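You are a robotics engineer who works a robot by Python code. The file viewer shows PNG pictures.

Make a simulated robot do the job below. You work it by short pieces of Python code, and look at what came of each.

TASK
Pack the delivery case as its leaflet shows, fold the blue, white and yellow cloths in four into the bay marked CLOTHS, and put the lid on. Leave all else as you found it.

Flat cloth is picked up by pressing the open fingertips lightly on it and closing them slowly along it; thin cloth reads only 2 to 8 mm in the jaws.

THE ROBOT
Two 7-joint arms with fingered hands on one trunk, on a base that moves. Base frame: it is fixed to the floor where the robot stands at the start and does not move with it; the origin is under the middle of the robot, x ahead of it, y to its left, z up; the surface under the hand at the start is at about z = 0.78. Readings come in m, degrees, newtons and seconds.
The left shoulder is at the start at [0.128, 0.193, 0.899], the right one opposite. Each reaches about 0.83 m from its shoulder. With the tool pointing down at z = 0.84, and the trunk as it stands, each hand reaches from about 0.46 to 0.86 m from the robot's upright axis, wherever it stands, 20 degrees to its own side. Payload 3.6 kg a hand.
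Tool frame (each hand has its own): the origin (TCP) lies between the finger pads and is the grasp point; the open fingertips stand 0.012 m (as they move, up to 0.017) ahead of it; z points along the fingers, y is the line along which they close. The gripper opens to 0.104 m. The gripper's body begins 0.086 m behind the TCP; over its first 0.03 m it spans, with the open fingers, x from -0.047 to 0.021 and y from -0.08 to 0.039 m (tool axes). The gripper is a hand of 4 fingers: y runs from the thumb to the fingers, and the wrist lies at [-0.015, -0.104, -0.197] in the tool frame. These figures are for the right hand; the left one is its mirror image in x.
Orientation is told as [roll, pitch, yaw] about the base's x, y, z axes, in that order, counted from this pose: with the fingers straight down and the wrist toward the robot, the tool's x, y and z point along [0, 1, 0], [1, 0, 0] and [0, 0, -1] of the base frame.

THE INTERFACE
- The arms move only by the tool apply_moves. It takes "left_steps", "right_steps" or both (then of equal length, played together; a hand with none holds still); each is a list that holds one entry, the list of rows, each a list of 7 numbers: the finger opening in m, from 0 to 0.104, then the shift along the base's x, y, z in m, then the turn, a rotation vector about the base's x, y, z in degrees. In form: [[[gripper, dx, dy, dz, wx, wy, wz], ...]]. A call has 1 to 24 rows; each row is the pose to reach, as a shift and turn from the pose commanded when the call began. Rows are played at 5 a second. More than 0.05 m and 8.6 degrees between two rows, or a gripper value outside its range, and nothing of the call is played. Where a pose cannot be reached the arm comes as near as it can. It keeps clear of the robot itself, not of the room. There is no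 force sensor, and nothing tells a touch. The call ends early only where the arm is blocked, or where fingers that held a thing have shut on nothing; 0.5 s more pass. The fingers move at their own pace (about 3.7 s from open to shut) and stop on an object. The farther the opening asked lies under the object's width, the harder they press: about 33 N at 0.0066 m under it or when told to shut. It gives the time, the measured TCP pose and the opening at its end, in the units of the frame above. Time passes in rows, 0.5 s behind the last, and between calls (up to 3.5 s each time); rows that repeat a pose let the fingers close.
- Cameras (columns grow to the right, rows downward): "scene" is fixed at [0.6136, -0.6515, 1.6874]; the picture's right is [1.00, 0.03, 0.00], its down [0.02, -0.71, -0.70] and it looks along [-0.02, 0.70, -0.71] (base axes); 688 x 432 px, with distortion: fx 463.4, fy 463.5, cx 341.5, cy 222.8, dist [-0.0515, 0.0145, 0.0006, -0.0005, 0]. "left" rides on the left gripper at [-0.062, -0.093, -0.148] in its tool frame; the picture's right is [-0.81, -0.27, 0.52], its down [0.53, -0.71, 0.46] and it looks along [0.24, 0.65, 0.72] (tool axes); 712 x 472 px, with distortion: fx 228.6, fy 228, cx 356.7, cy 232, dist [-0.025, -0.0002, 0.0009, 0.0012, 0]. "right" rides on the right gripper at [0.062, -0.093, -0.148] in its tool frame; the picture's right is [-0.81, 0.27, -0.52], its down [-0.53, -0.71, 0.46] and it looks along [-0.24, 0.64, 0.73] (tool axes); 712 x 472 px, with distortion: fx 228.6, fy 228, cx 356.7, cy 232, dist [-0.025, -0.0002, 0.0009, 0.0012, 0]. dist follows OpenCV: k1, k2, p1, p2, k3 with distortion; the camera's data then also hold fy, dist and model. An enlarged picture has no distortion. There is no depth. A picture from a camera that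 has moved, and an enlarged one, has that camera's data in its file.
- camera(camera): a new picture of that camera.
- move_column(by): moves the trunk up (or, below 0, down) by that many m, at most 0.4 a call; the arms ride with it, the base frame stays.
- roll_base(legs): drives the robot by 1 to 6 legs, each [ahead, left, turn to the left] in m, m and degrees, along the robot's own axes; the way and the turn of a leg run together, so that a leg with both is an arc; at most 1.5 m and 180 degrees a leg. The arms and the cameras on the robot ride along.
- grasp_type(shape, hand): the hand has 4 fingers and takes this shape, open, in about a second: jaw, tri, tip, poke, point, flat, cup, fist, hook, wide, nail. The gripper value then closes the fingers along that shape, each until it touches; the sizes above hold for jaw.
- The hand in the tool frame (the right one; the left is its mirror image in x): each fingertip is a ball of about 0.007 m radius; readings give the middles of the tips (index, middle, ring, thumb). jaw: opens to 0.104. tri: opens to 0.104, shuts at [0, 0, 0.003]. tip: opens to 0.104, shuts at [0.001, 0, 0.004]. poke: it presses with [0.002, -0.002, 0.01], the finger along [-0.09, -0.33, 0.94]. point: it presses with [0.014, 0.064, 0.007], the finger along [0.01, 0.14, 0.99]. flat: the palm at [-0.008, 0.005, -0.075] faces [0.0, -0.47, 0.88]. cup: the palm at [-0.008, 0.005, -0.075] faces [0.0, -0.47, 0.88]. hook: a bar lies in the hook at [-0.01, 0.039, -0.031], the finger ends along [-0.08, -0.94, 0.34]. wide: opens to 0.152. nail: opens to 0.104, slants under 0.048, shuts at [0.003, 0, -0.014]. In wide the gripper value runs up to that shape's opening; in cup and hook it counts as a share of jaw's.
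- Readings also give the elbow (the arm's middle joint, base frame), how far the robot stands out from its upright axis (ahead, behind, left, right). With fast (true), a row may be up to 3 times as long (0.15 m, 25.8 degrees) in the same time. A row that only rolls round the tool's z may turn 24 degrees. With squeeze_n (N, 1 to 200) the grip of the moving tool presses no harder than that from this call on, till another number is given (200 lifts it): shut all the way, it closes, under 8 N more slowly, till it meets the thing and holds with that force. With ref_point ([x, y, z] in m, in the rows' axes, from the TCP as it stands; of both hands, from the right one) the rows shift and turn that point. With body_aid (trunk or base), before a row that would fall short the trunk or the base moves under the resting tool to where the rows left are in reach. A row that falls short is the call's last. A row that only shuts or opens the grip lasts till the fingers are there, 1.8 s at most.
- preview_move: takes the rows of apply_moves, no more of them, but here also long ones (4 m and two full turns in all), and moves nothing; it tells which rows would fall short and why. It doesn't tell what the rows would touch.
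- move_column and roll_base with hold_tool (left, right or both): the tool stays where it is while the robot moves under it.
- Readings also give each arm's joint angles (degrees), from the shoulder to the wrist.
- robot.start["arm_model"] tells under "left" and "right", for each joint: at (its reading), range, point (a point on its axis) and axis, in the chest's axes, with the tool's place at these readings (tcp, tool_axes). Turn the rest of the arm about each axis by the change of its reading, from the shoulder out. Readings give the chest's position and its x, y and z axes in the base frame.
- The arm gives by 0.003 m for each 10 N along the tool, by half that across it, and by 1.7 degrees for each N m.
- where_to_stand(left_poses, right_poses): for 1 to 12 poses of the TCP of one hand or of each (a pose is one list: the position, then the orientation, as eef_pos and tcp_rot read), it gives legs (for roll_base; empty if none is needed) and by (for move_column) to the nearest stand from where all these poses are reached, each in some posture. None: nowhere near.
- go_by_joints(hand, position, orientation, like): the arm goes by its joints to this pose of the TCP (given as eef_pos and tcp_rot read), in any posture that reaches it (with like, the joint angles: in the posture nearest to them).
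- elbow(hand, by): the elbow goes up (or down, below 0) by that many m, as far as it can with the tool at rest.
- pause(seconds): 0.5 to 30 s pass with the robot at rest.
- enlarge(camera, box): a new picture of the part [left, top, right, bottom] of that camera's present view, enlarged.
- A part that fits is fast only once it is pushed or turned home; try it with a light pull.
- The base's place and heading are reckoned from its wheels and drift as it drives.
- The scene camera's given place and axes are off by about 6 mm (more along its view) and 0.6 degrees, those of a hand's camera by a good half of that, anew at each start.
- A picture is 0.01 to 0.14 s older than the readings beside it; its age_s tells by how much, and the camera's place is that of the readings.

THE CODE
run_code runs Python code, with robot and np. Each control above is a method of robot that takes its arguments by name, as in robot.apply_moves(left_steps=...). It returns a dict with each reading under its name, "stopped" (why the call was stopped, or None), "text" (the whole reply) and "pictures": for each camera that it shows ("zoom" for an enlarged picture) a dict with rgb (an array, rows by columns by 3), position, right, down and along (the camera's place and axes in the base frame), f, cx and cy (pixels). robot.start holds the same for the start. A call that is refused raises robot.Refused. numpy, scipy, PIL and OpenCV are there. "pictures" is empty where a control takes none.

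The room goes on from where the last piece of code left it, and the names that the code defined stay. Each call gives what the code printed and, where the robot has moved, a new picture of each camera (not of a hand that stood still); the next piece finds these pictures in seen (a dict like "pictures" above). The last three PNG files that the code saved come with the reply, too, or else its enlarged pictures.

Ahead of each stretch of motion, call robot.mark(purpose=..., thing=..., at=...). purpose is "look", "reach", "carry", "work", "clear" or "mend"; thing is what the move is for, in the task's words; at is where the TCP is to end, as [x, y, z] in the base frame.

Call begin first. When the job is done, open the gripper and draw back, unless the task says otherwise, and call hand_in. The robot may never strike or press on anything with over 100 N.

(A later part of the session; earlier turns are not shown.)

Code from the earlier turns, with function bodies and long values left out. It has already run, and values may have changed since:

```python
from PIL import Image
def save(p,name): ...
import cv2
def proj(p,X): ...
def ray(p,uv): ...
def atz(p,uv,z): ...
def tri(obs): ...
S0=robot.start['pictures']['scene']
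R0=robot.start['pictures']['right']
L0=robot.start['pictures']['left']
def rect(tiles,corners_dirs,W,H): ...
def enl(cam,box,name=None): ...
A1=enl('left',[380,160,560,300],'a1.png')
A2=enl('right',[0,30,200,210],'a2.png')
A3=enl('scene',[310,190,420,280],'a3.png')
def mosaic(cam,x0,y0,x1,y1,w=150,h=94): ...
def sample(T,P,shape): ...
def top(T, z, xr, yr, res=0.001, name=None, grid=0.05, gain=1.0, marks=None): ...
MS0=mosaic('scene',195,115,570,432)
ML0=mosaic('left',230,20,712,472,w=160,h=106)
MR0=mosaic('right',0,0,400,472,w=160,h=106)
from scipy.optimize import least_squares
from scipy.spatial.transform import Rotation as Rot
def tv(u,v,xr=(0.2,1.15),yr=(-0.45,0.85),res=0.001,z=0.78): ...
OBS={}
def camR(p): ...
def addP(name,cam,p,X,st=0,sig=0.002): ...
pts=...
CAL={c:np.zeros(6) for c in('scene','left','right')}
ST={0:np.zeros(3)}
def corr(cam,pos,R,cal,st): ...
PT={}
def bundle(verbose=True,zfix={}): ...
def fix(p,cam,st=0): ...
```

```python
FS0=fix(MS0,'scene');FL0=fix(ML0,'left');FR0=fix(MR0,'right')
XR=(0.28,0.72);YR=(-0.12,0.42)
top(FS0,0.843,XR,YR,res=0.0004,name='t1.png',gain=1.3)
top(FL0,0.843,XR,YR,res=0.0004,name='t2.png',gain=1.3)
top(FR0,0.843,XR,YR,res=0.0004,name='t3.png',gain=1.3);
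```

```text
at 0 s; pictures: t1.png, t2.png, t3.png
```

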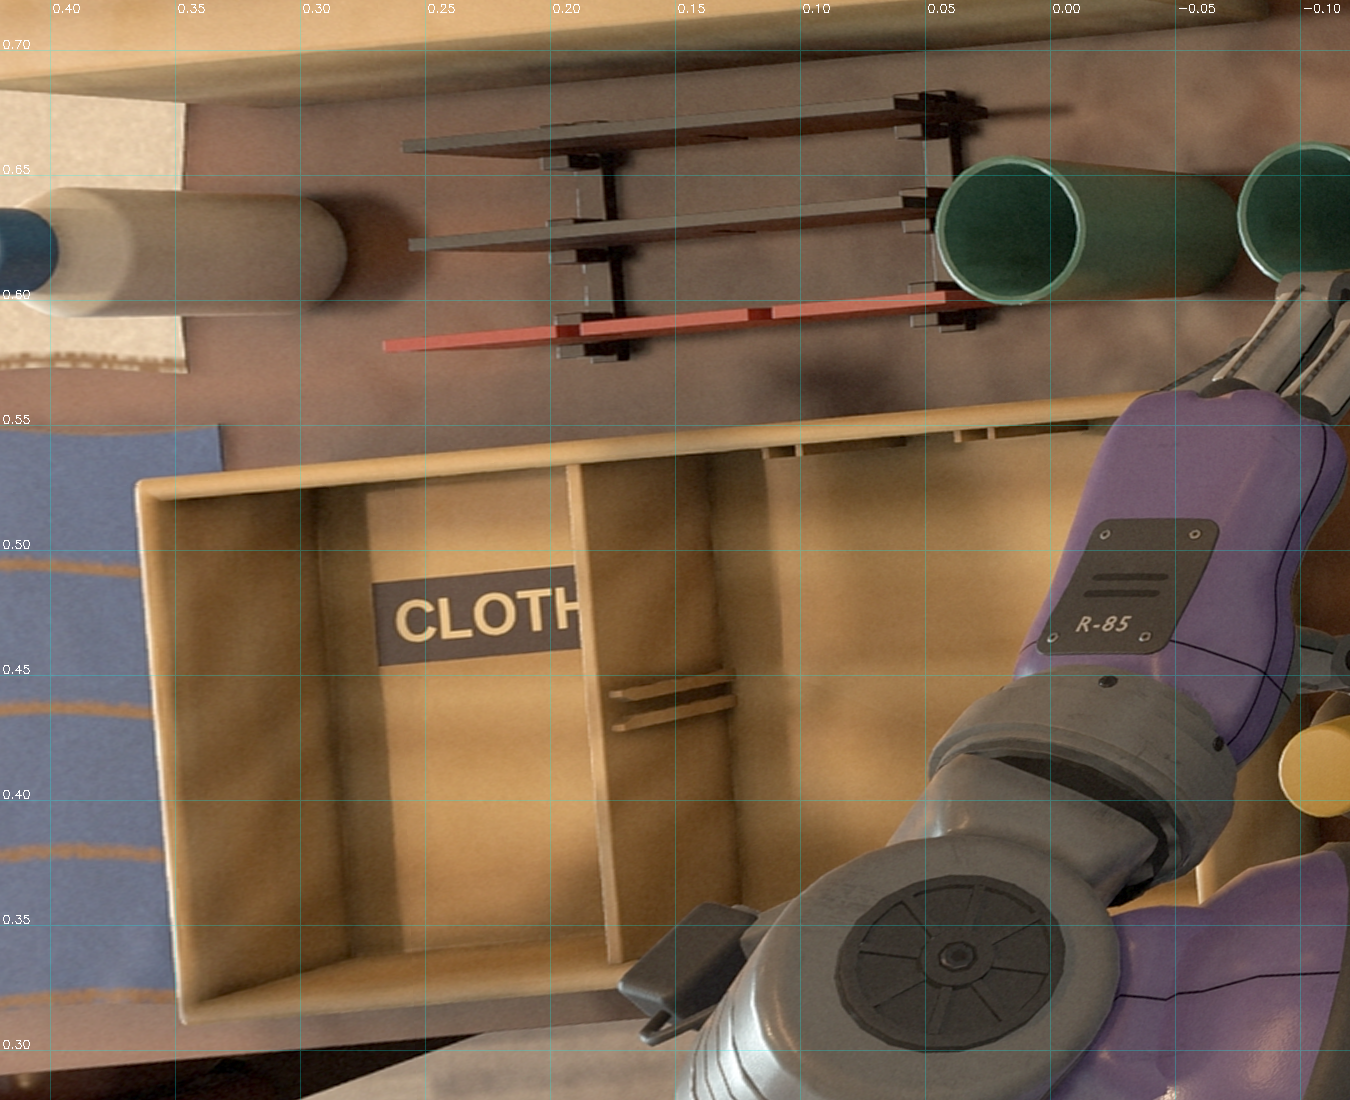

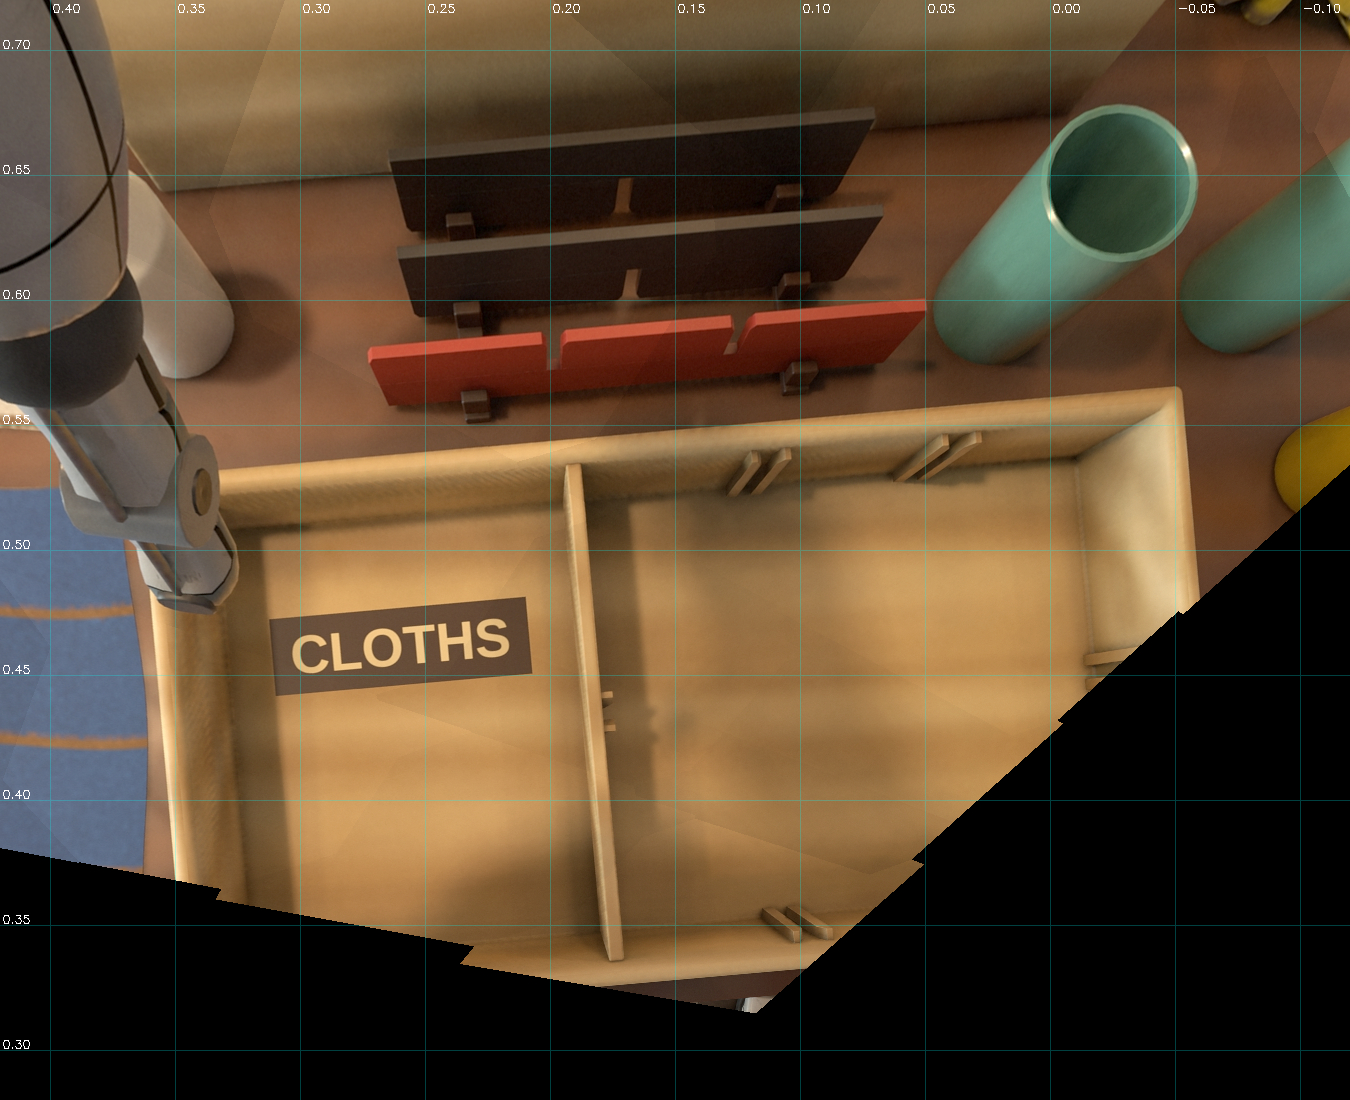

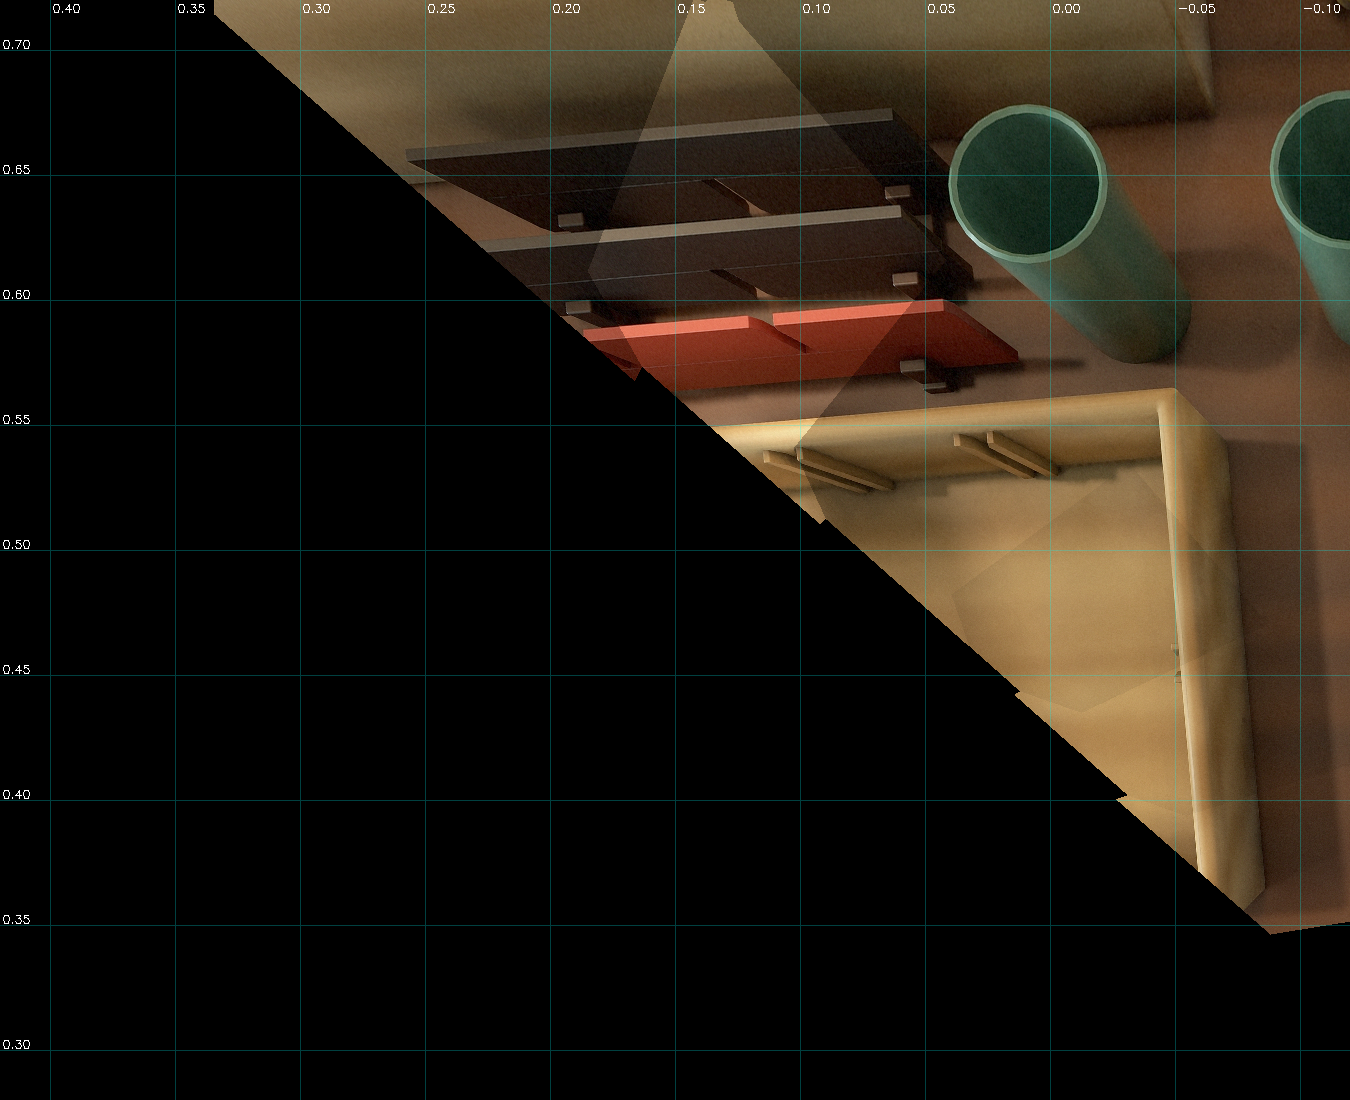

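```python
def addT(name,cam,pic,uv,XR,YR,res,z,st=0,sig=0.001):
    # uv picked in a top view made with the present calibration
    p=pic[0] if isinstance(pic,list) else pic
    q=fix(p,cam,st); X=tv(uv[0],uv[1],XR,YR,res,z)
    d=camR(q).T@(X-q['position']); d/=np.linalg.norm(d)
    OBS.setdefault(name,[]).append((cam,p['position'].copy(),camR(p),d,st,sig))
pts={'f1a':dict(S=(765,453),L=(753,457),R=(766,456)),'f1b':dict(S=(799,450),L=(785,453),R=(799,453)),
'f2a':dict(S=(957,436),L=(942,440),R=(957,440)),'f2b':dict(S=(991,433),L=(975,437),R=(990,437)),
'pa':dict(S=(617,694),L=(607,694)),'pb':dict(S=(619,727),L=(610,727)),
'red+':dict(S=(383,346),L=(370,353)),'red-':dict(L=(925,304),R=(943,305)),
'b1+':dict(S=(409,245),L=(398,253)),'b1-':dict(L=(882,211),R=(901,211)),
'b2+':dict(S=(403,146),L=(389,155),R=(407,155)),'b2-':dict(L=(874,114),R=(892,114)),
'parF':dict(S=(573,465),L=(573,464)),'parN':dict(S=(615,962),L=(616,960)),'cFR':dict(L=(1180,387),R=(1175,388))}
for n,o in pts.items():
    OBS.pop(n,None)
    for k,uv in o.items():
        addT(n,{'S':'scene','L':'left','R':'right'}[k],{'S':S0,'L':L0,'R':R0}[k],uv,XR,YR,0.0004,0.843,sig=0.0007 if k=='S' else 0.0015)
bundle()
def onz(cam,pic,uv,XR,YR,res,z0,z,st=0):
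    q=fix(pic,cam,st);X=tv(uv[0],uv[1],XR,YR,res,z0);d=X-q['position'];return q['position']+d*(z-q['position'][2])/d[2]
for uv in [(795,936),(827,933)]: print(onz('left',L0,uv,XR,YR,.0004,.843,.835))
for uv in [(1175,647),(1178,679)]: print(onz('right',R0,uv,XR,YR,.0004,.843,.835))
```

```text
tab [ 1.034  -0.255   0.7776] [1.2, 1.3, 1.8]
lidb [ 0.7202 -0.0445  0.7795] [0.5, 0.4]
lidt [ 0.7199 -0.0452  0.8913] [0.7, 0.6, 0.6]
hf1 [0.8215 0.1183 0.8925] [0.4, 0.1, 0.5]
hf2 [0.8118 0.2384 0.8917] [0.7, 0.3, 0.2]
lab1 [0.4798 0.3287 0.7891] [0.2, 0.1]
lab2 [0.4444 0.3257 0.7891] [0.2, 0.1]
blue [0.5279 0.6454 0.7848] [0.8, 0.5]
ytip [ 0.7511 -0.1801  0.7802] [0.4, 0.6, 0.5]
cup1 [ 0.6273 -0.0082  0.8728] [0.4, 0.2, 0.1]
cup2 [ 0.6328 -0.1244  0.8724] [0.5, 0.5, 0.4]
cup3 [ 0.4374 -0.254   0.8712] [0.3, 0.1]
ycap [ 0.5503 -0.1647  0.8806] [0.4, 0.2]
dcap [ 0.4289 -0.1563  0.9139] [0.9, 0.2]
f1a [0.5389 0.1177 0.8382] [0.1, 0.2, 0.3]
f1b [0.5404 0.1046 0.8379] [0.3, 0.1, 0.1]
f2a [0.5458 0.0408 0.8376] [0.2, 0.0, 0.1]
f2b [0.547  0.0273 0.8376] [0.1, 0.0, 0.1]
pa [0.4424 0.1769 0.8385] [0.3, 0.1]
pb [0.4291 0.1757 0.8388] [0.1, 0.0]
red+ [0.5818 0.2735 0.836 ] [0.1, 0.0]
red- [0.6015 0.0472 0.8364] [0.1, 0.1]
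b1+ [0.6224 0.262  0.8367] [0.3, 0.2]
b1- [0.6399 0.0645 0.836 ] [0.1, 0.1]
b2+ [0.6625 0.2657 0.8363] [0.3, 0.1, 0.3]
b2- [0.6793 0.0679 0.8364] [0.1, 0.1]
parF [0.5345 0.1909 0.8422] [0.0, 0.0]
parN [0.3358 0.1736 0.8426] [0.1, 0.0]
cFR [ 0.5643 -0.0507  0.8446] [0.1, 0.1]
scene [-3.3  1.2 -4. ] [ 0.03 -0.24 -0.2 ]
left [-0.1 -0.9  0.5] [-0.03 -0.04  0.12]
right [-0.8 -0.3 -0.2] [-0.03  0.04 -0.27]
[0.34381596 0.09965518 0.835     ]
[0.34504372 0.08655913 0.835     ]
[ 0.46161688 -0.04696838  0.835     ]
[ 0.44848387 -0.0481996   0.835     ]
at 0 s; pictures: none, as the robot has not moved
```

```python
from scipy.interpolate import PchipInterpolator
from scipy.spatial.transform import Slerp, RotationSpline
RD=np.array([[0,1,0],[1,0,0],[0,0,-1.]]).T
def E(r=0,p=0,y=0): return Rot.from_euler('xyz',[r,p,y],degrees=True)
LAST=dict(robot.start)
CMD={h:[np.array(LAST[h+'_eef_pos'],float),E(*LAST[h+'_tcp_rot']),0.104] for h in('left','right')}
def sync(r,hands=('left','right')):
    for h in hands: CMD[h][0]=np.array(r[h+'_eef_pos'],float);CMD[h][1]=E(*r[h+'_tcp_rot'])
def row(h,p,R,g):
    return [float(np.clip(g,0,0.104))]+[float(v) for v in np.asarray(p)-CMD[h][0]]+[float(v) for v in (R*CMD[h][1].inv()).as_rotvec(degrees=True)]
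def prev(h,poses):
    r=robot.preview_move(**{h+'_steps':[[row(h,p,E(*e),0.05) for p,e in poses]]}); return r['text']
for uv in [(388,405),(886,362)]:
    q=fix(L0,'left');X=tv(uv[0],uv[1],XR,YR,.0004,.843);d=X-q['position'];n=np.array([np.cos(.087),np.sin(.087),0]);t=((np.array([.5917,.1604,0])-q['position'])@n-.0025)/(d@n);print(q['position']+d*t)
print(prev('left',[([.59,.16,.9],(0,0,5)),([.59,.16,.825],(0,0,5)),([.59,.16,.92],(0,0,5)),([.445,.064,.92],(0,0,5)),([.445,.064,.825],(0,0,5))]))
print(prev('right',[([.59,.16,.9],(0,0,5)),([.59,.16,.825],(0,0,5)),([.59,.16,.92],(0,0,5)),([.445,.064,.92],(0,0,5)),([.445,.064,.825],(0,0,5))]))
print(prev('left',[([.67,.16,.9],(0,0,5)),([.67,.16,.825],(0,0,5)),([.67,.16,.92],(0,0,5)),([.445,.1,.92],(0,0,-85)),([.445,.1,.825],(0,0,-85))]))
print(prev('right',[([.67,.16,.9],(0,0,5)),([.67,.16,.825],(0,0,5)),([.67,.16,.92],(0,0,5)),([.445,.1,.92],(0,0,95)),([.445,.1,.825],(0,0,95))]))
r=robot.where_to_stand(left_poses=[[.59,.16,.825,0,0,5],[.445,.064,.825,0,0,5],[.445,.064,.92,0,0,5],[.67,.16,.825,0,0,5],[.45,.025,.825,0,0,-85],[.615,.375,.88,0,0,0]],right_poses=[[.39,.137,.86,0,0,30],[.40,-.017,.86,0,0,20],[.43,-.156,.9,0,0,0],[.63,-.008,.85,0,0,0]]);print(r['text'])
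```

```text
[0.57924338 0.27444619 0.78868057]
[0.59936347 0.04376455 0.78818404]
left hand would fall short: row 4 (row 4: the arm would meet the robot's body; short by 0.011 m and 0.0 degrees; another posture of the arm reaches the last pose; with body_aid the robot looks for a place from which the rows are in reach)
left fingertips at the last pose, as now bent (base frame): [[0.503, 0.063, 0.822], [0.503, 0.08, 0.821], [0.502, 0.097, 0.825], [0.386, 0.059, 0.823]]
right hand would fall short: row 4 (row 4: the arm would meet the robot's body; short by 0.031 m and 0.0 degrees; another posture of the arm reaches the last pose; with body_aid the robot looks for a place from which the rows are in reach)
right fingertips at the last pose, as now bent (base frame): [[0.502, 0.075, 0.822], [0.505, 0.058, 0.821], [0.506, 0.041, 0.825], [0.386, 0.059, 0.823]]
every row is in reach
left fingertips at the last pose, as now bent (base frame): [[0.444, 0.042, 0.822], [0.461, 0.042, 0.821], [0.478, 0.043, 0.825], [0.44, 0.159, 0.823]]
right hand would fall short: row 4, 5 (row 4: joint 7 at its end (1 is at the shoulder); short by 0.04 m and 17.0 degrees; another posture of the arm reaches the last pose; with body_aid the robot looks for a place from which the rows are in reach)
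right fingertips at the last pose, as now bent (base frame): [[0.434, 0.157, 0.822], [0.451, 0.16, 0.821], [0.468, 0.161, 0.825], [0.45, 0.041, 0.823]]
legs: []
by: 0.1
at 0 s; pictures: scene
```

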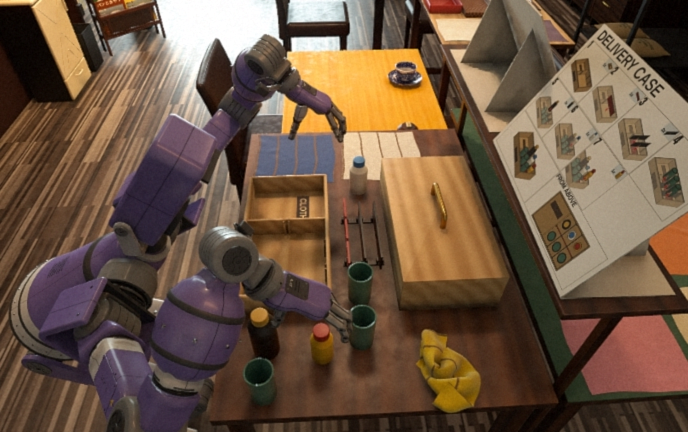

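```python
def show(r,hands=('left','right')):
    global LAST; LAST=r
    print('t',r['clock'],'stopped:',r['stopped'],'base',r['robot x, y, heading'],'chest',r['chest position'])
    for h in hands: print(' ',h,r[h+'_eef_pos'],r[h+'_tcp_rot'],'w',r[h+'_width'],'q',r[h+'_joint angles'],'el',r[h+'_elbow'])
robot.mark(purpose='reach',thing='red divider',at=[0.59,0.16,0.823])
r=robot.move_column(by=0.12,hold_tool='both');show(r);print(r['text']);sync(r)
print(prev('left',[([.59,.16,.9],(0,0,5)),([.59,.16,.825],(0,0,5)),([.59,.16,.90],(0,0,5)),([.445,.064,.90],(0,0,5)),([.445,.064,.825],(0,0,5))]))
print(prev('left',[([.67,.16,.9],(0,0,5)),([.67,.16,.825],(0,0,5)),([.67,.16,.90],(0,0,5)),([.449,.025,.90],(0,0,-85)),([.449,.025,.825],(0,0,-85))]))
```

```text
t 2.4 stopped: None base [0.0012, -0.0019, 0.2] chest [0.079, 0.0, 1.0389]
  left [0.5141, 0.2659, 1.0395] [0.0, 0.1, 0.0] w 0.1037 q [146.3, 64.8, -72.9, 111.0, 83.8, -94.1, 44.9] el [0.241, 0.463, 1.089]
  right [0.5382, -0.2307, 1.0011] [0.1, 0.1, -0.2] w 0.1037 q [139.9, 60.1, -73.3, 112.2, -102.1, 90.7, -129.5] el [0.268, -0.449, 1.077]
clock: 2.4
left_eef_pos: [0.5141, 0.2659, 1.0395]
left_tcp_rot: [0.0, 0.1, 0.0]
left_width: 0.1037
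left_shape: jaw
left_fingertips: [[-0.006, 0.0583, 0.0035], [0.0106, 0.0587, 0.0038], [0.0278, 0.0599, -0.0001], [0.0004, -0.0595, 0.0026]]
left_joint angles: [146.3, 64.8, -72.9, 111.0, 83.8, -94.1, 44.9]
left_elbow: [0.241, 0.463, 1.089]
right_eef_pos: [0.5382, -0.2307, 1.0011]
right_tcp_rot: [0.1, 0.1, -0.2]
right_width: 0.1037
right_shape: jaw
right_fingertips: [[0.0058, 0.058, 0.0029], [-0.0107, 0.0591, 0.0038], [-0.0279, 0.0589, 0.0001], [-0.0003, -0.0594, 0.0022]]
right_joint angles: [139.9, 60.1, -73.3, 112.2, -102.1, 90.7, -129.5]
right_elbow: [0.268, -0.449, 1.077]
trunk travel left (down, up): [-0.255, 0.281]
robot x, y, heading: [0.0012, -0.0019, 0.2]
stands out: [0.62, 0.29, 0.53, 0.52]
chest position: [0.079, 0.0, 1.0389]
chest axes: [[0.8037, 0.0, -0.5951], [0.0, 1.0, 0.0], [0.5951, 0.0, 0.8037]]
every row is in reach
left fingertips at the last pose, as now bent (base frame): [[0.503, 0.063, 0.823], [0.502, 0.08, 0.822], [0.502, 0.097, 0.826], [0.386, 0.059, 0.824]]
every row is in reach
left fingertips at the last pose, as now bent (base frame): [[0.448, -0.033, 0.823], [0.465, -0.033, 0.822], [0.482, -0.032, 0.826], [0.444, 0.084, 0.824]]
at 2 s; pictures: scene
```

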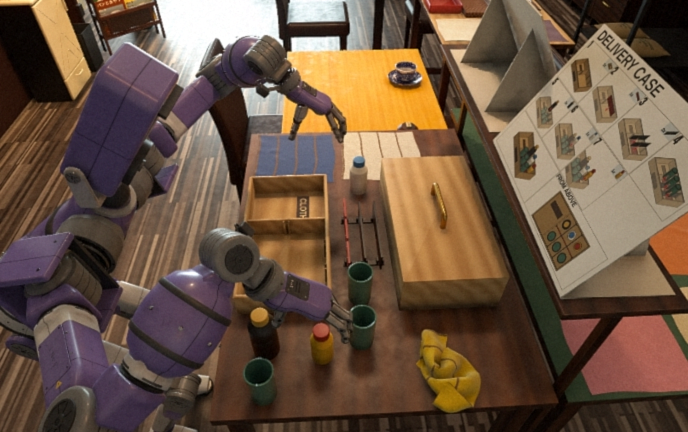

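```python
def plan(h,wps,n=None,v=0.035,w=6.5,ease=True):
    # wps: (pos, euler or Rot or None, grip or None); smooth path through them
    P=[CMD[h][0]];Rs=[CMD[h][1]];G=[CMD[h][2]]
    for p,e,g in wps:
        P.append(P[-1] if p is None else np.array(p,float));Rs.append(Rs[-1] if e is None else (e if isinstance(e,Rot) else E(*e)));G.append(G[-1] if g is None else g)
    P=np.array(P);rv=np.array([(R*Rs[0].inv()).as_rotvec(degrees=True) for R in Rs])
    seg=[max(np.linalg.norm(P[i+1]-P[i])/v,np.degrees((Rs[i+1]*Rs[i].inv()).magnitude())/w,0.3) for i in range(len(P)-1)]
    seg=[s if s>1.5 else np.sqrt(s*1.5) for s in seg]
    t=np.concatenate([[0],np.cumsum(seg)])
    if len(P)==2:
        fp=lambda s:P[0]+(P[1]-P[0])*s/t[-1]; fr=lambda s:rv[1]*s/t[-1]
    else:
        fp=PchipInterpolator(t,P);fr=PchipInterpolator(t,rv)
    N=max(n or 0,int(np.ceil(t[-1]*1.2+1)))
    while True:
        u=np.arange(1,N+1)/N; s=t[-1]*((0.45*u+0.55*(3*u*u-2*u**3)) if ease else u)
        out=[(np.array(fp(x)),Rot.from_rotvec(fr(x),degrees=True)*Rs[0],G[min(np.searchsorted(t,x-1e-9),len(G)-1)]) for x in s]
        pp=[CMD[h]]+out
        if all(np.linalg.norm(b[0]-a[0])<0.049 and np.degrees((b[1]*a[1].inv()).magnitude())<8.4 for a,b in zip(pp,pp[1:])): return out
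        N+=1
def play(L=None,R=None,check=True,dry=False,**kw):
    tr={h:list(x) for h,x in(('left',L),('right',R)) if x}
    N=max(len(x) for x in tr.values())
    for h in tr: tr[h]+= [tr[h][-1]]*(N-len(tr[h]))
    if check or dry:
        idx=np.unique(np.linspace(0,N-1,min(N,24)).round().astype(int))
        t=robot.preview_move(**{h+'_steps':[[row(h,*tr[h][i]) for i in idx]] for h in tr})['text']
        if 'fall short' in t or dry:
            print('PREVIEW',N,t)
            if dry: return 'fall short' not in t
            raise RuntimeError('short')
    k=int(np.ceil(N/24));b=np.linspace(0,N,k+1).round().astype(int)
    for a,c in zip(b,b[1:]):
        r=robot.apply_moves(**{h+'_steps':[[row(h,*x) for x in tr[h][a:c]]] for h in tr},**kw)
        for h in tr: CMD[h]=[tr[h][c-1][0].copy(),tr[h][c-1][1],tr[h][c-1][2]]
        if r['stopped']:
            show(r,list(tr));print(r['text']);sync(r,list(tr));raise RuntimeError('stopped')
    show(r,list(tr))
    for h in tr: print('  err',h,((np.array(r[h+'_eef_pos'])-CMD[h][0])*1000).round(1),(E(*r[h+'_tcp_rot'])*CMD[h][1].inv()).as_rotvec(degrees=True).round(1))
    return r
def go(h,wps,n=None,v=0.035,w=6.5,tail=None,**kw):
    x=plan(h,wps,n,v,w)
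    if tail: x+=[(x[-1][0],x[-1][1],g) for g in tail]
    return play(**{h[0].upper():x},**kw)
def grip(h,g,n=1,**kw):
    return play(**{h[0].upper():[(CMD[h][0],CMD[h][1],g)]*n},check=False,**kw)
a=np.radians(5.0);EX=np.array([np.cos(a),np.sin(a),0]);EY=np.array([-np.sin(a),np.cos(a),0]);EZ=np.array([0,0,1.])
redc=(PT['red+']+PT['red-'])/2
gp=redc-0.002*EY; gp[2]=0.823
robot.mark(purpose='reach',thing='red divider',at=gp.tolist())
r=go('left',[(gp+[0,0,0.05],(0,0,5),0.024)],n=14)
print(r['left_fingertips'])
Z1=enl('scene',[290,130,420,260],'a1.png')
```

```text
t 5.6 stopped: None base [0.0012, -0.0019, 0.2] chest [0.0789, 0.0001, 1.0391]
  left [0.5915, 0.1582, 0.8739] [0.0, 0.2, 4.9] w 0.023 q [127.9, 47.5, -83.6, 109.3, 59.5, -82.0, 67.4] el [0.327, 0.403, 1.036]
  err left [-0.4 -0.2  0.9] [-0.   0.2 -0.1]
[[-0.0063, 0.0186, 0.0038], [0.0114, 0.0192, 0.0038], [0.0264, 0.0202, 0.0008], [0.0003, -0.0198, 0.0029]]
at 6 s; pictures: scene, left, a1.png
```

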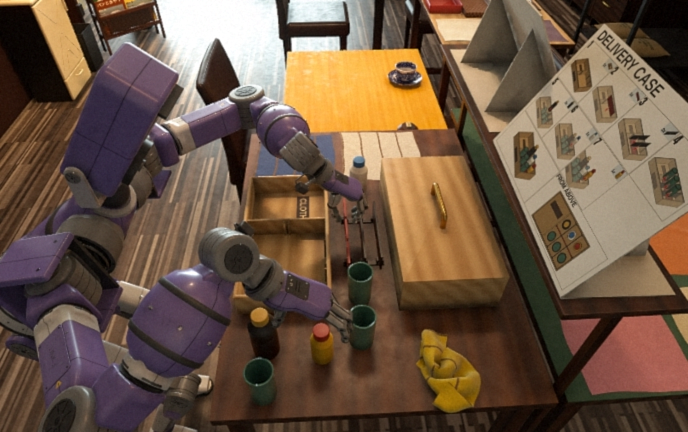

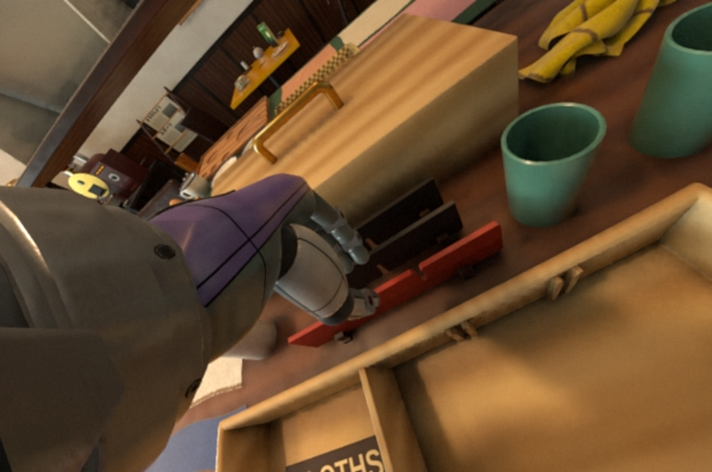

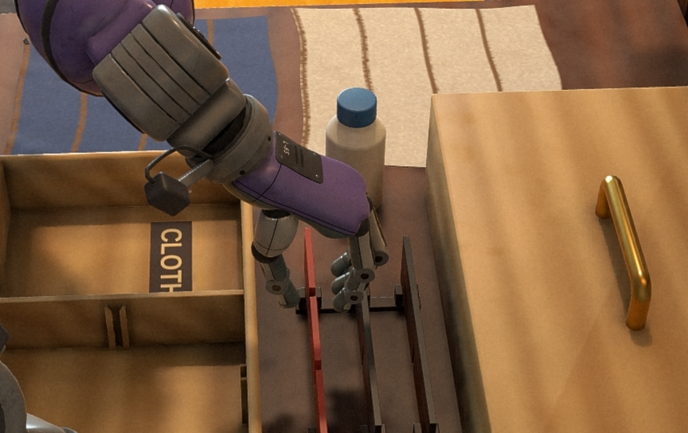

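```python
def plane(T,O,U,V,ur,vr,res=0.0003,name=None,grid=0.01,gain=1.3,marks=None):
    # image right = U, up = V
    W=int(round((ur[1]-ur[0])/res));H=int(round((vr[1]-vr[0])/res))
    gx,gy=np.meshgrid(np.arange(W),np.arange(H))
    P=(np.asarray(O)+(ur[0]+gx*res)[...,None]*U+(vr[1]-gy*res)[...,None]*V).reshape(-1,3)
    out=sample(T,P,(H,W));out=(255*(out/255.)**(1/gain)).astype(np.uint8)
    if grid:
        ov=out.copy()
        for x in np.arange(np.ceil(ur[0]/grid-1e-6)*grid,ur[1],grid):
            u=int(round((x-ur[0])/res));cv2.line(ov,(u,0),(u,H),(0,255,255),1)
            for o in(out,ov):cv2.putText(o,'%d'%round(x*1000),(u+1,12),0,0.35,(255,255,255),1)
        for y in np.arange(np.ceil(vr[0]/grid-1e-6)*grid,vr[1],grid):
            v=int(round((vr[1]-y)/res));cv2.line(ov,(0,v),(W,v),(0,255,255),1)
            for o in(out,ov):cv2.putText(o,'%d'%round(y*1000),(1,v-2),0,0.35,(255,255,255),1)
        out=cv2.addWeighted(out,0.75,ov,0.25,0)
    if marks is not None:
        for m in marks: cv2.drawMarker(out,(int(round((m[0]-ur[0])/res)),int(round((vr[1]-m[1])/res))),(255,0,255),0,11,1)
    if name: Image.fromarray(out).save(name)
    return out
Zs=enl('scene',[290,150,400,225])
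tcp=np.array(LAST['left_eef_pos'])
plane(fix(Zs,'scene'),tcp,EX,EZ,(-0.14,0.08),(-0.04,0.15),name='a1.png',marks=[(0.0186,-0.0038),(-0.0198,-0.003)])
ML1=mosaic('left',200,90,712,472,w=200,h=132)
top(fix(ML1,'left'),0.837,XR,YR,res=0.0004,name='t2.png',gain=1.3,marks=[PT[k] for k in('red+','red-','b1-','b2-','f1a','f1b','f2a','f2b')]);
```

```text
at 6 s; pictures: a1.png, t2.png
```

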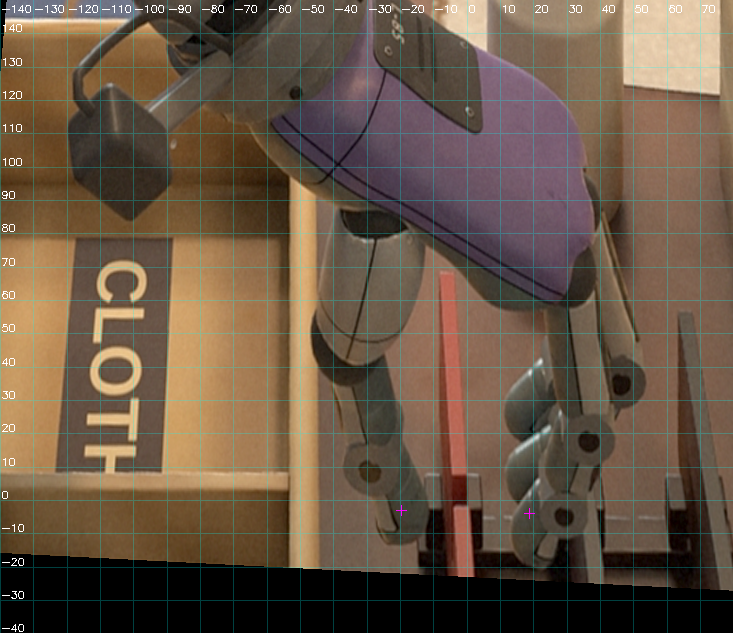

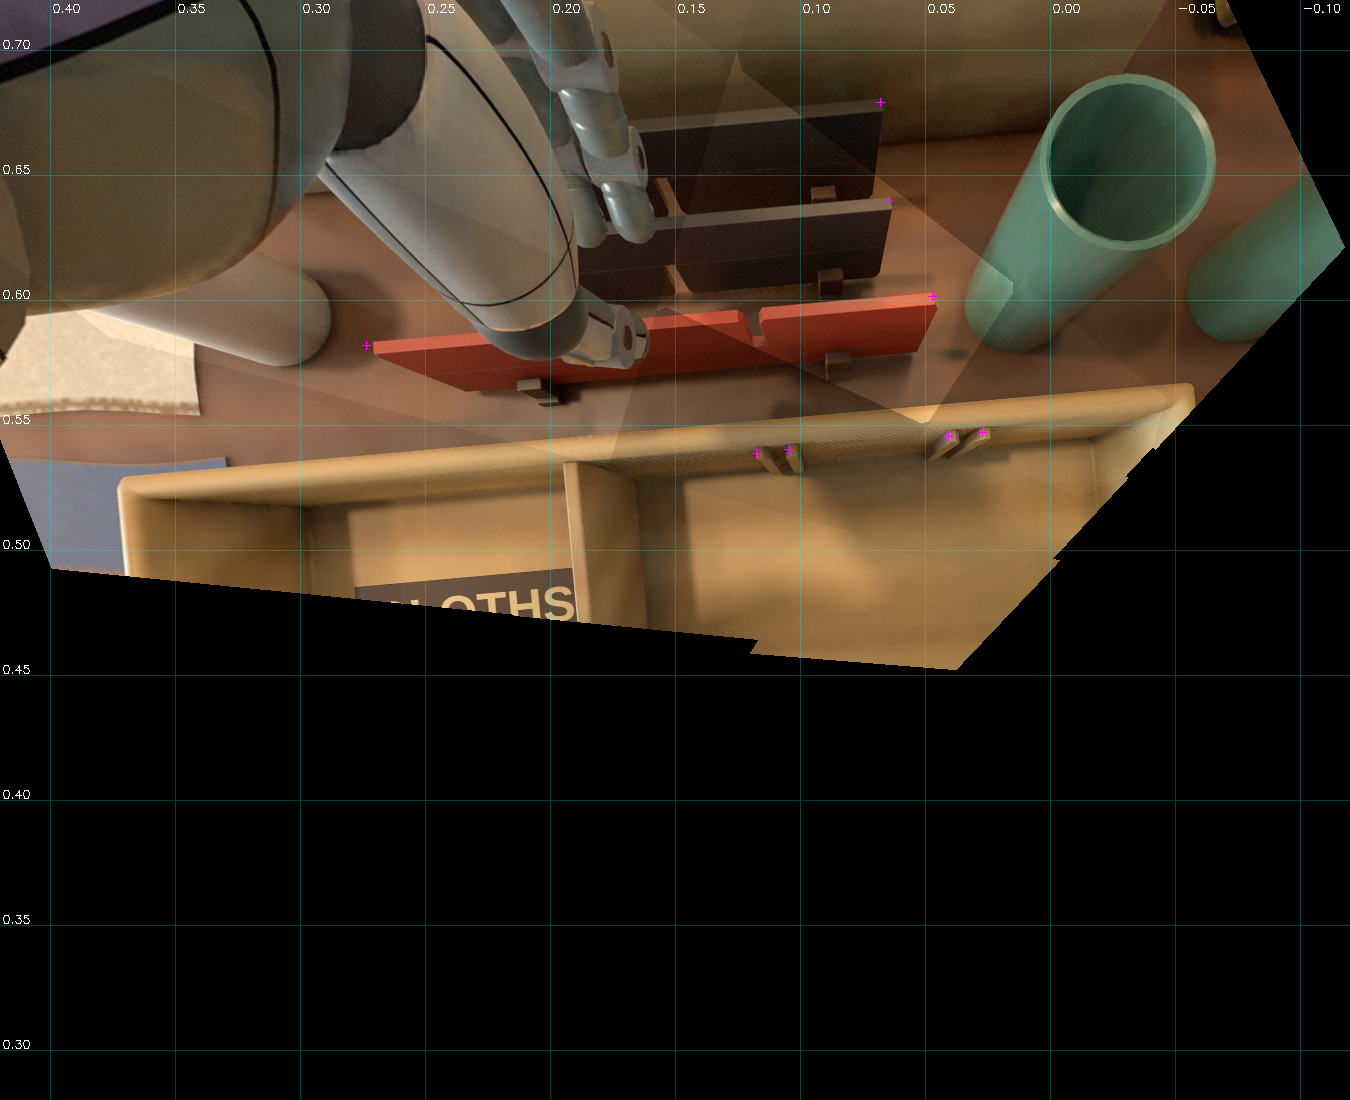

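```python
top(fix(ML1,'left'),0.837,(0.51,0.69),(0.0,0.29),res=0.0002,name='t2.png',gain=1.3,grid=0.02);
```

```text
at 6 s; pictures: t2.png
```

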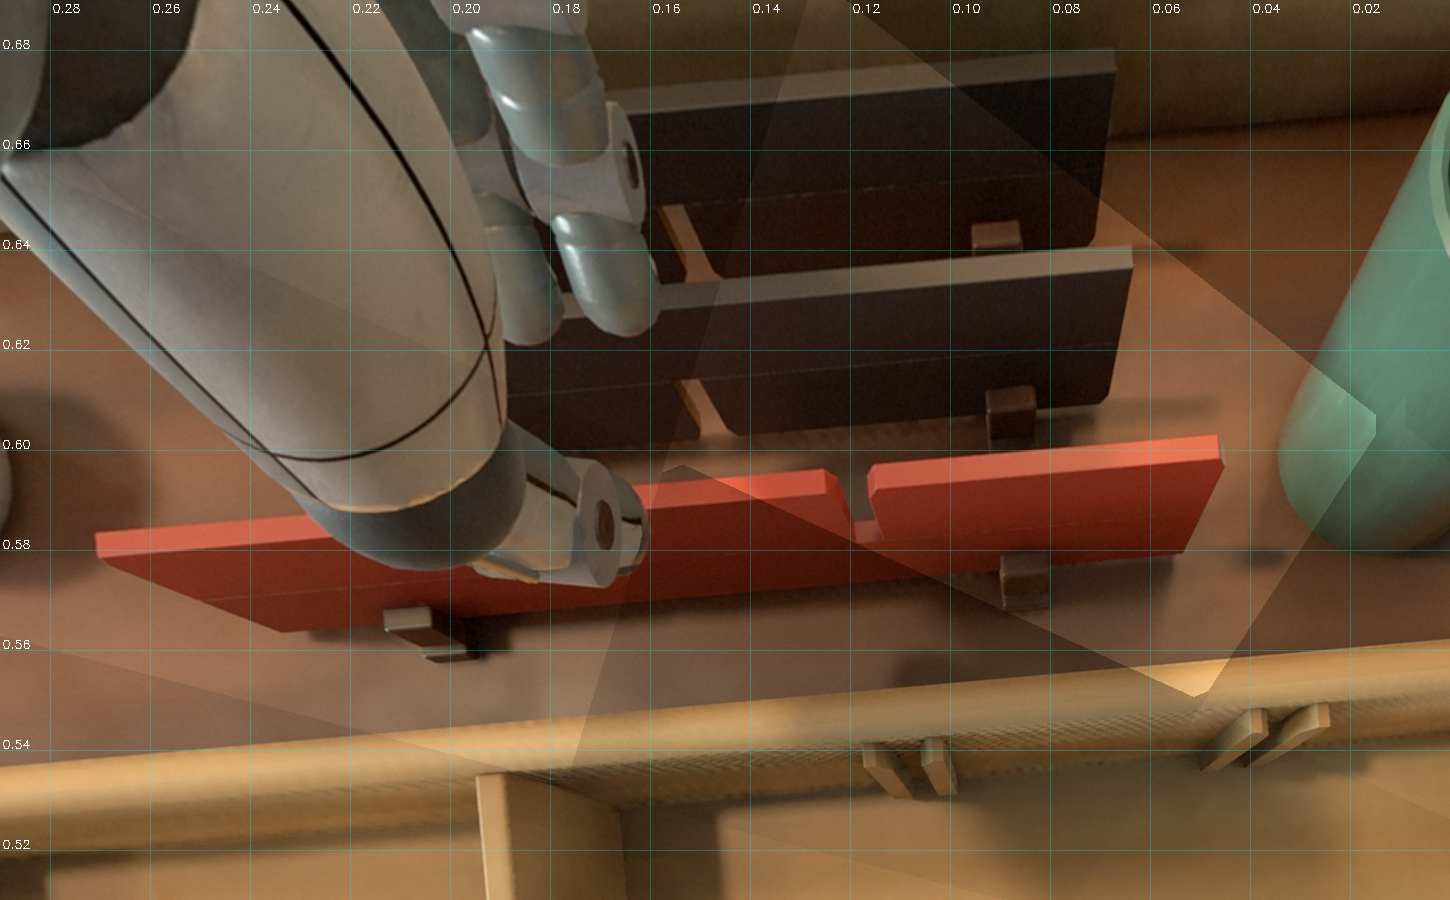

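```python
for n,uv in {'red+':(96,545),'red-':(1219,447),'b1-':(1132,256),'b2-':(1114,60),'f1a':(869,754),'f1b':(939,749),'f2a':(1260,721),'f2b':(1324,716)}.items():
    addT(n,'left',ML1,uv,(0.51,0.69),(0.0,0.29),0.0002,0.837,sig=0.002)
bundle(verbose=False)
for k in('red+','red-','b1+','b1-','b2+','b2-','f1a','f1b','f2a','f2b','pa','pb'): print(k,PT[k].round(4))
redc=(PT['red+']+PT['red-'])/2
gp=redc-0.002*EY; gp[2]=0.827; print(gp)
robot.mark(purpose='reach',thing='red divider',at=gp.tolist())
r=go('left',[(gp-0.002*EX+[0,0,0.02],None,0.015),(gp-0.001*EX,None,0.015)],v=0.02)
r=play(L=[(gp,CMD['left'][1],0.0)]*3,squeeze_n=20)
print(r['left_fingertips'])
enl('left',[270,200,520,366],'a1.png');enl('scene',[300,180,410,270],'a2.png');
```

```text
scene [-3.5  1.5 -6.9] [-0.05 -0.19 -0.16]
left [-1.5 -0.8  1.5] [0.04 0.28 0.07]
right [0.3 0.5 0.2] [-0.05  0.16 -0.31]
red+ [0.5828 0.2731 0.8341]
red- [0.6023 0.0459 0.8348]
b1+ [0.6235 0.2615 0.8349]
b1- [0.641  0.0634 0.8345]
b2+ [0.6637 0.265  0.8344]
b2- [0.6805 0.0668 0.8347]
f1a [0.5397 0.1168 0.8365]
f1b [0.5409 0.1031 0.8364]
f2a [0.5463 0.0388 0.8368]
f2b [0.5475 0.0256 0.8365]
pa [0.4428 0.1765 0.8364]
pb [0.4294 0.1753 0.8368]
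[0.59274398 0.15752207 0.827     ]
t 6.9 stopped: None base [0.0012, -0.0019, 0.2] chest [0.0787, 0.0, 1.0402]
  left [0.5911, 0.1575, 0.8286] [0.0, 0.2, 4.9] w 0.0137 q [123.5, 47.8, -86.7, 110.0, 54.2, -77.9, 70.2] el [0.326, 0.404, 1.018]
  err left [-0.6  0.1  1.6] [-0.   0.2 -0.1]
t 8.0 stopped: None base [0.0013, -0.0019, 0.2] chest [0.0788, -0.0001, 1.0401]
  left [0.5925, 0.1575, 0.8288] [0.0, 0.1, 4.9] w 0.0 q [123.5, 47.7, -86.7, 109.6, 54.2, -77.8, 70.0] el [0.326, 0.404, 1.018]
  err left [-0.2 -0.   1.8] [-0.   0.1 -0.1]
[[-0.0059, 0.0039, 0.0047], [0.011, 0.0064, 0.0031], [0.0285, 0.0052, 0.0011], [0.0, -0.0114, 0.0038]]
at 8 s; pictures: scene, left, a1.png, a2.png
```

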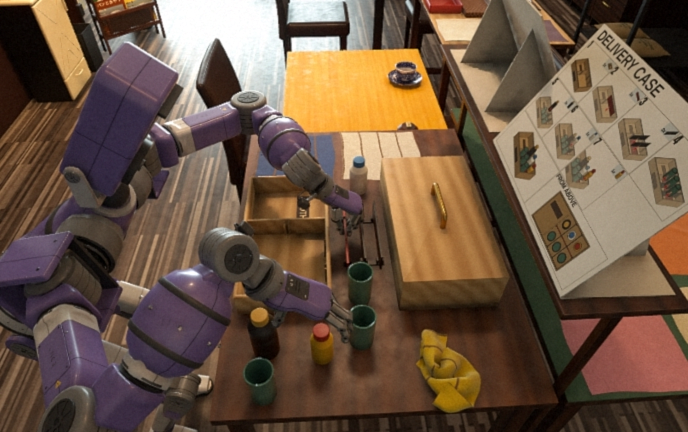

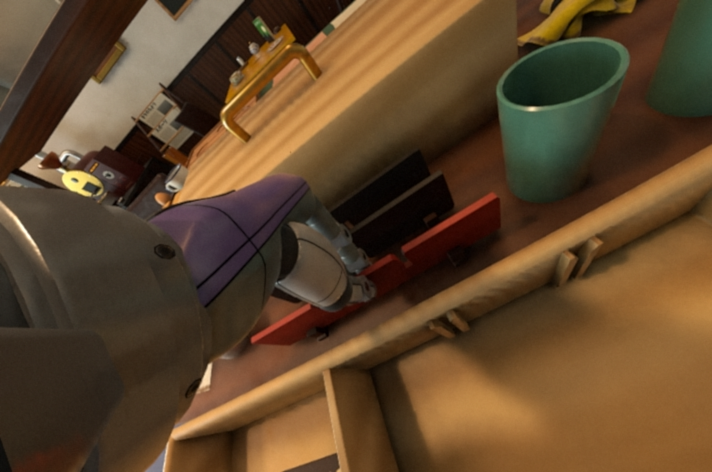

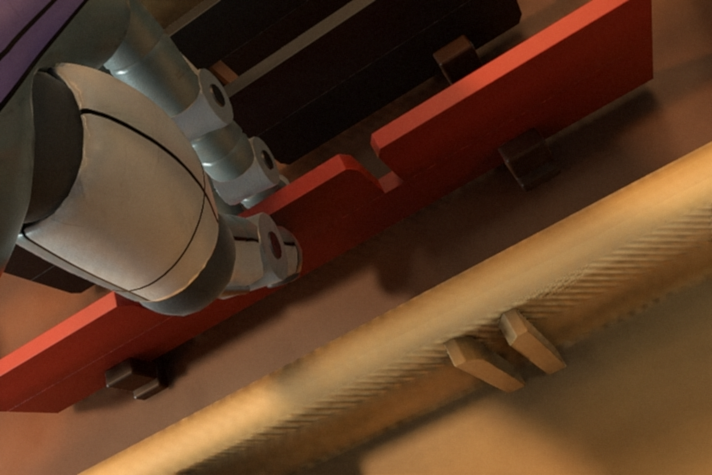

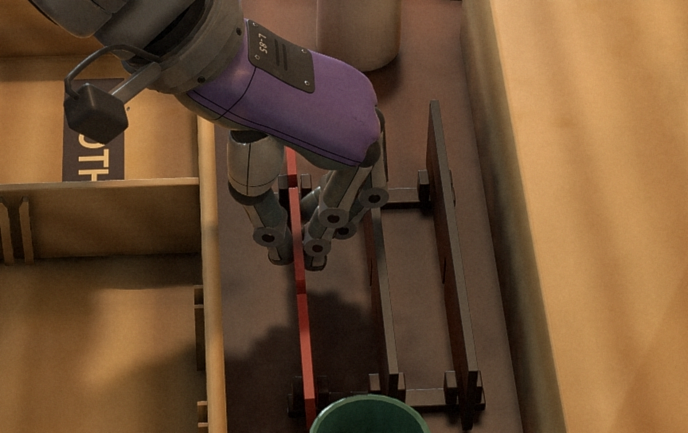

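```python
slotR=(PT['pa']+PT['pb'])/2-0.1129*EY; print(slotR)
tp=slotR-0.002*EY+0.002*EX; tp[2]=0.828
robot.mark(purpose='carry',thing='red divider',at=tp.tolist())
r=go('left',[(gp+[0,0,0.03],None,0),(gp+[-0.015,-0.008,0.075],None,0),(tp+[0.02,0.012,0.078],None,0),(tp+[0,0,0.066],None,0)],v=0.028)
print(r['left_fingertips'])
ML2=mosaic('left',200,130,620,440,w=200,h=132);MS2=mosaic('scene',235,170,345,320,w=115,h=72)
plane(fix(MS2,'scene'),np.array(r['left_eef_pos']),EX,EZ,(-0.1,0.1),(-0.2,0.12),name='a1.png');
```

```text
[0.44590851 0.06341757 0.83659624]
t 10.8 stopped: None base [0.0012, -0.0019, 0.2] chest [0.0789, -0.0001, 1.0393]
  left [0.4473, 0.0617, 0.8952] [0.0, 0.1, 4.9] w 0.0 q [133.0, 36.5, -81.7, 135.0, 65.8, -102.4, 98.6] el [0.361, 0.355, 1.062]
  err left [-0.8  0.1  1.2] [-0.   0.1 -0.1]
[[-0.0043, 0.0072, 0.0057], [0.011, 0.0064, 0.0031], [0.027, 0.0041, -0.0007], [-0.0021, -0.0073, 0.0031]]
at 11 s; pictures: scene, left, a1.png
```

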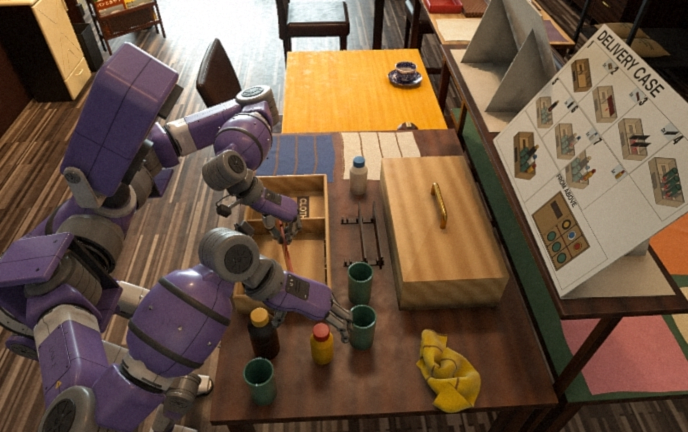

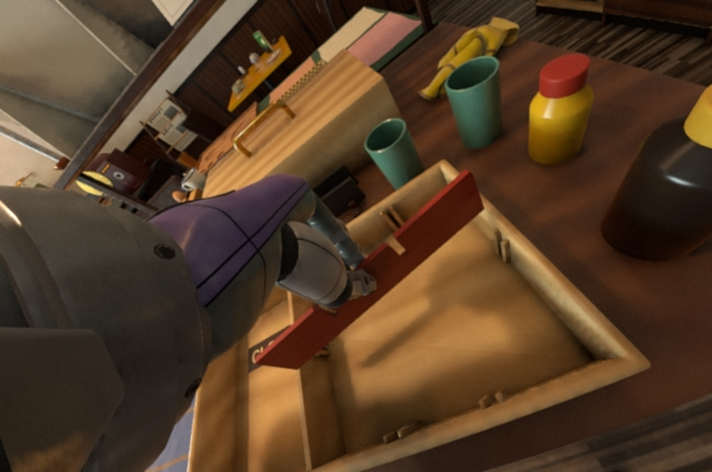

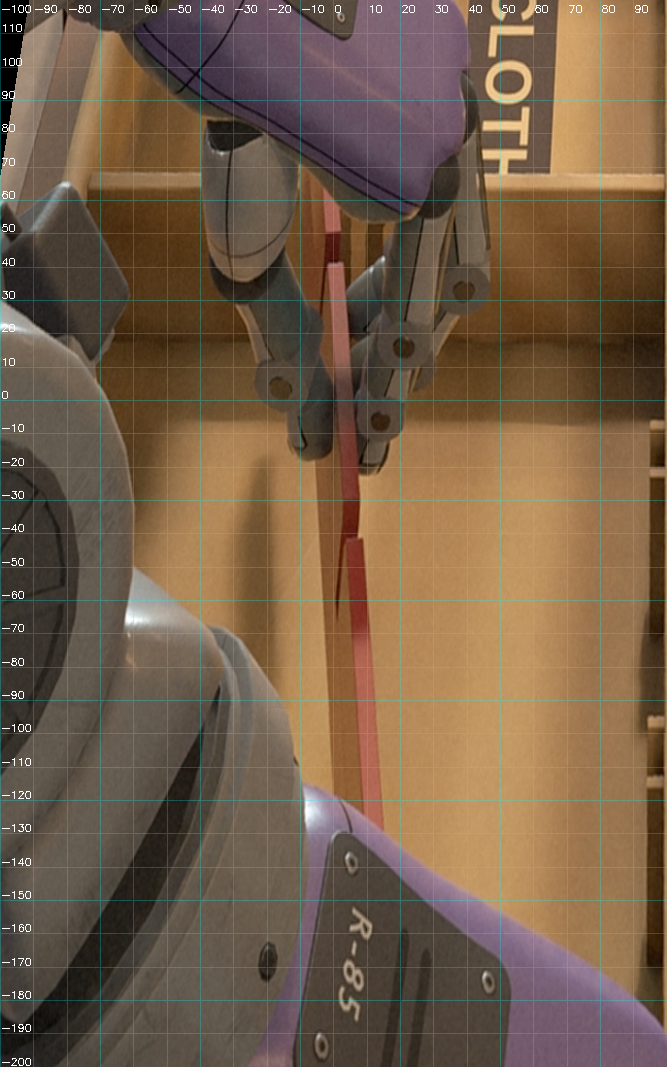

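```python
C1=enl('left',[385,160,545,266],'a1.png');C2=enl('left',[230,290,380,389],'a2.png');C3=enl('scene',[235,210,345,280],'a3.png')
```

```text
at 11 s; pictures: a1.png, a2.png, a3.png
```

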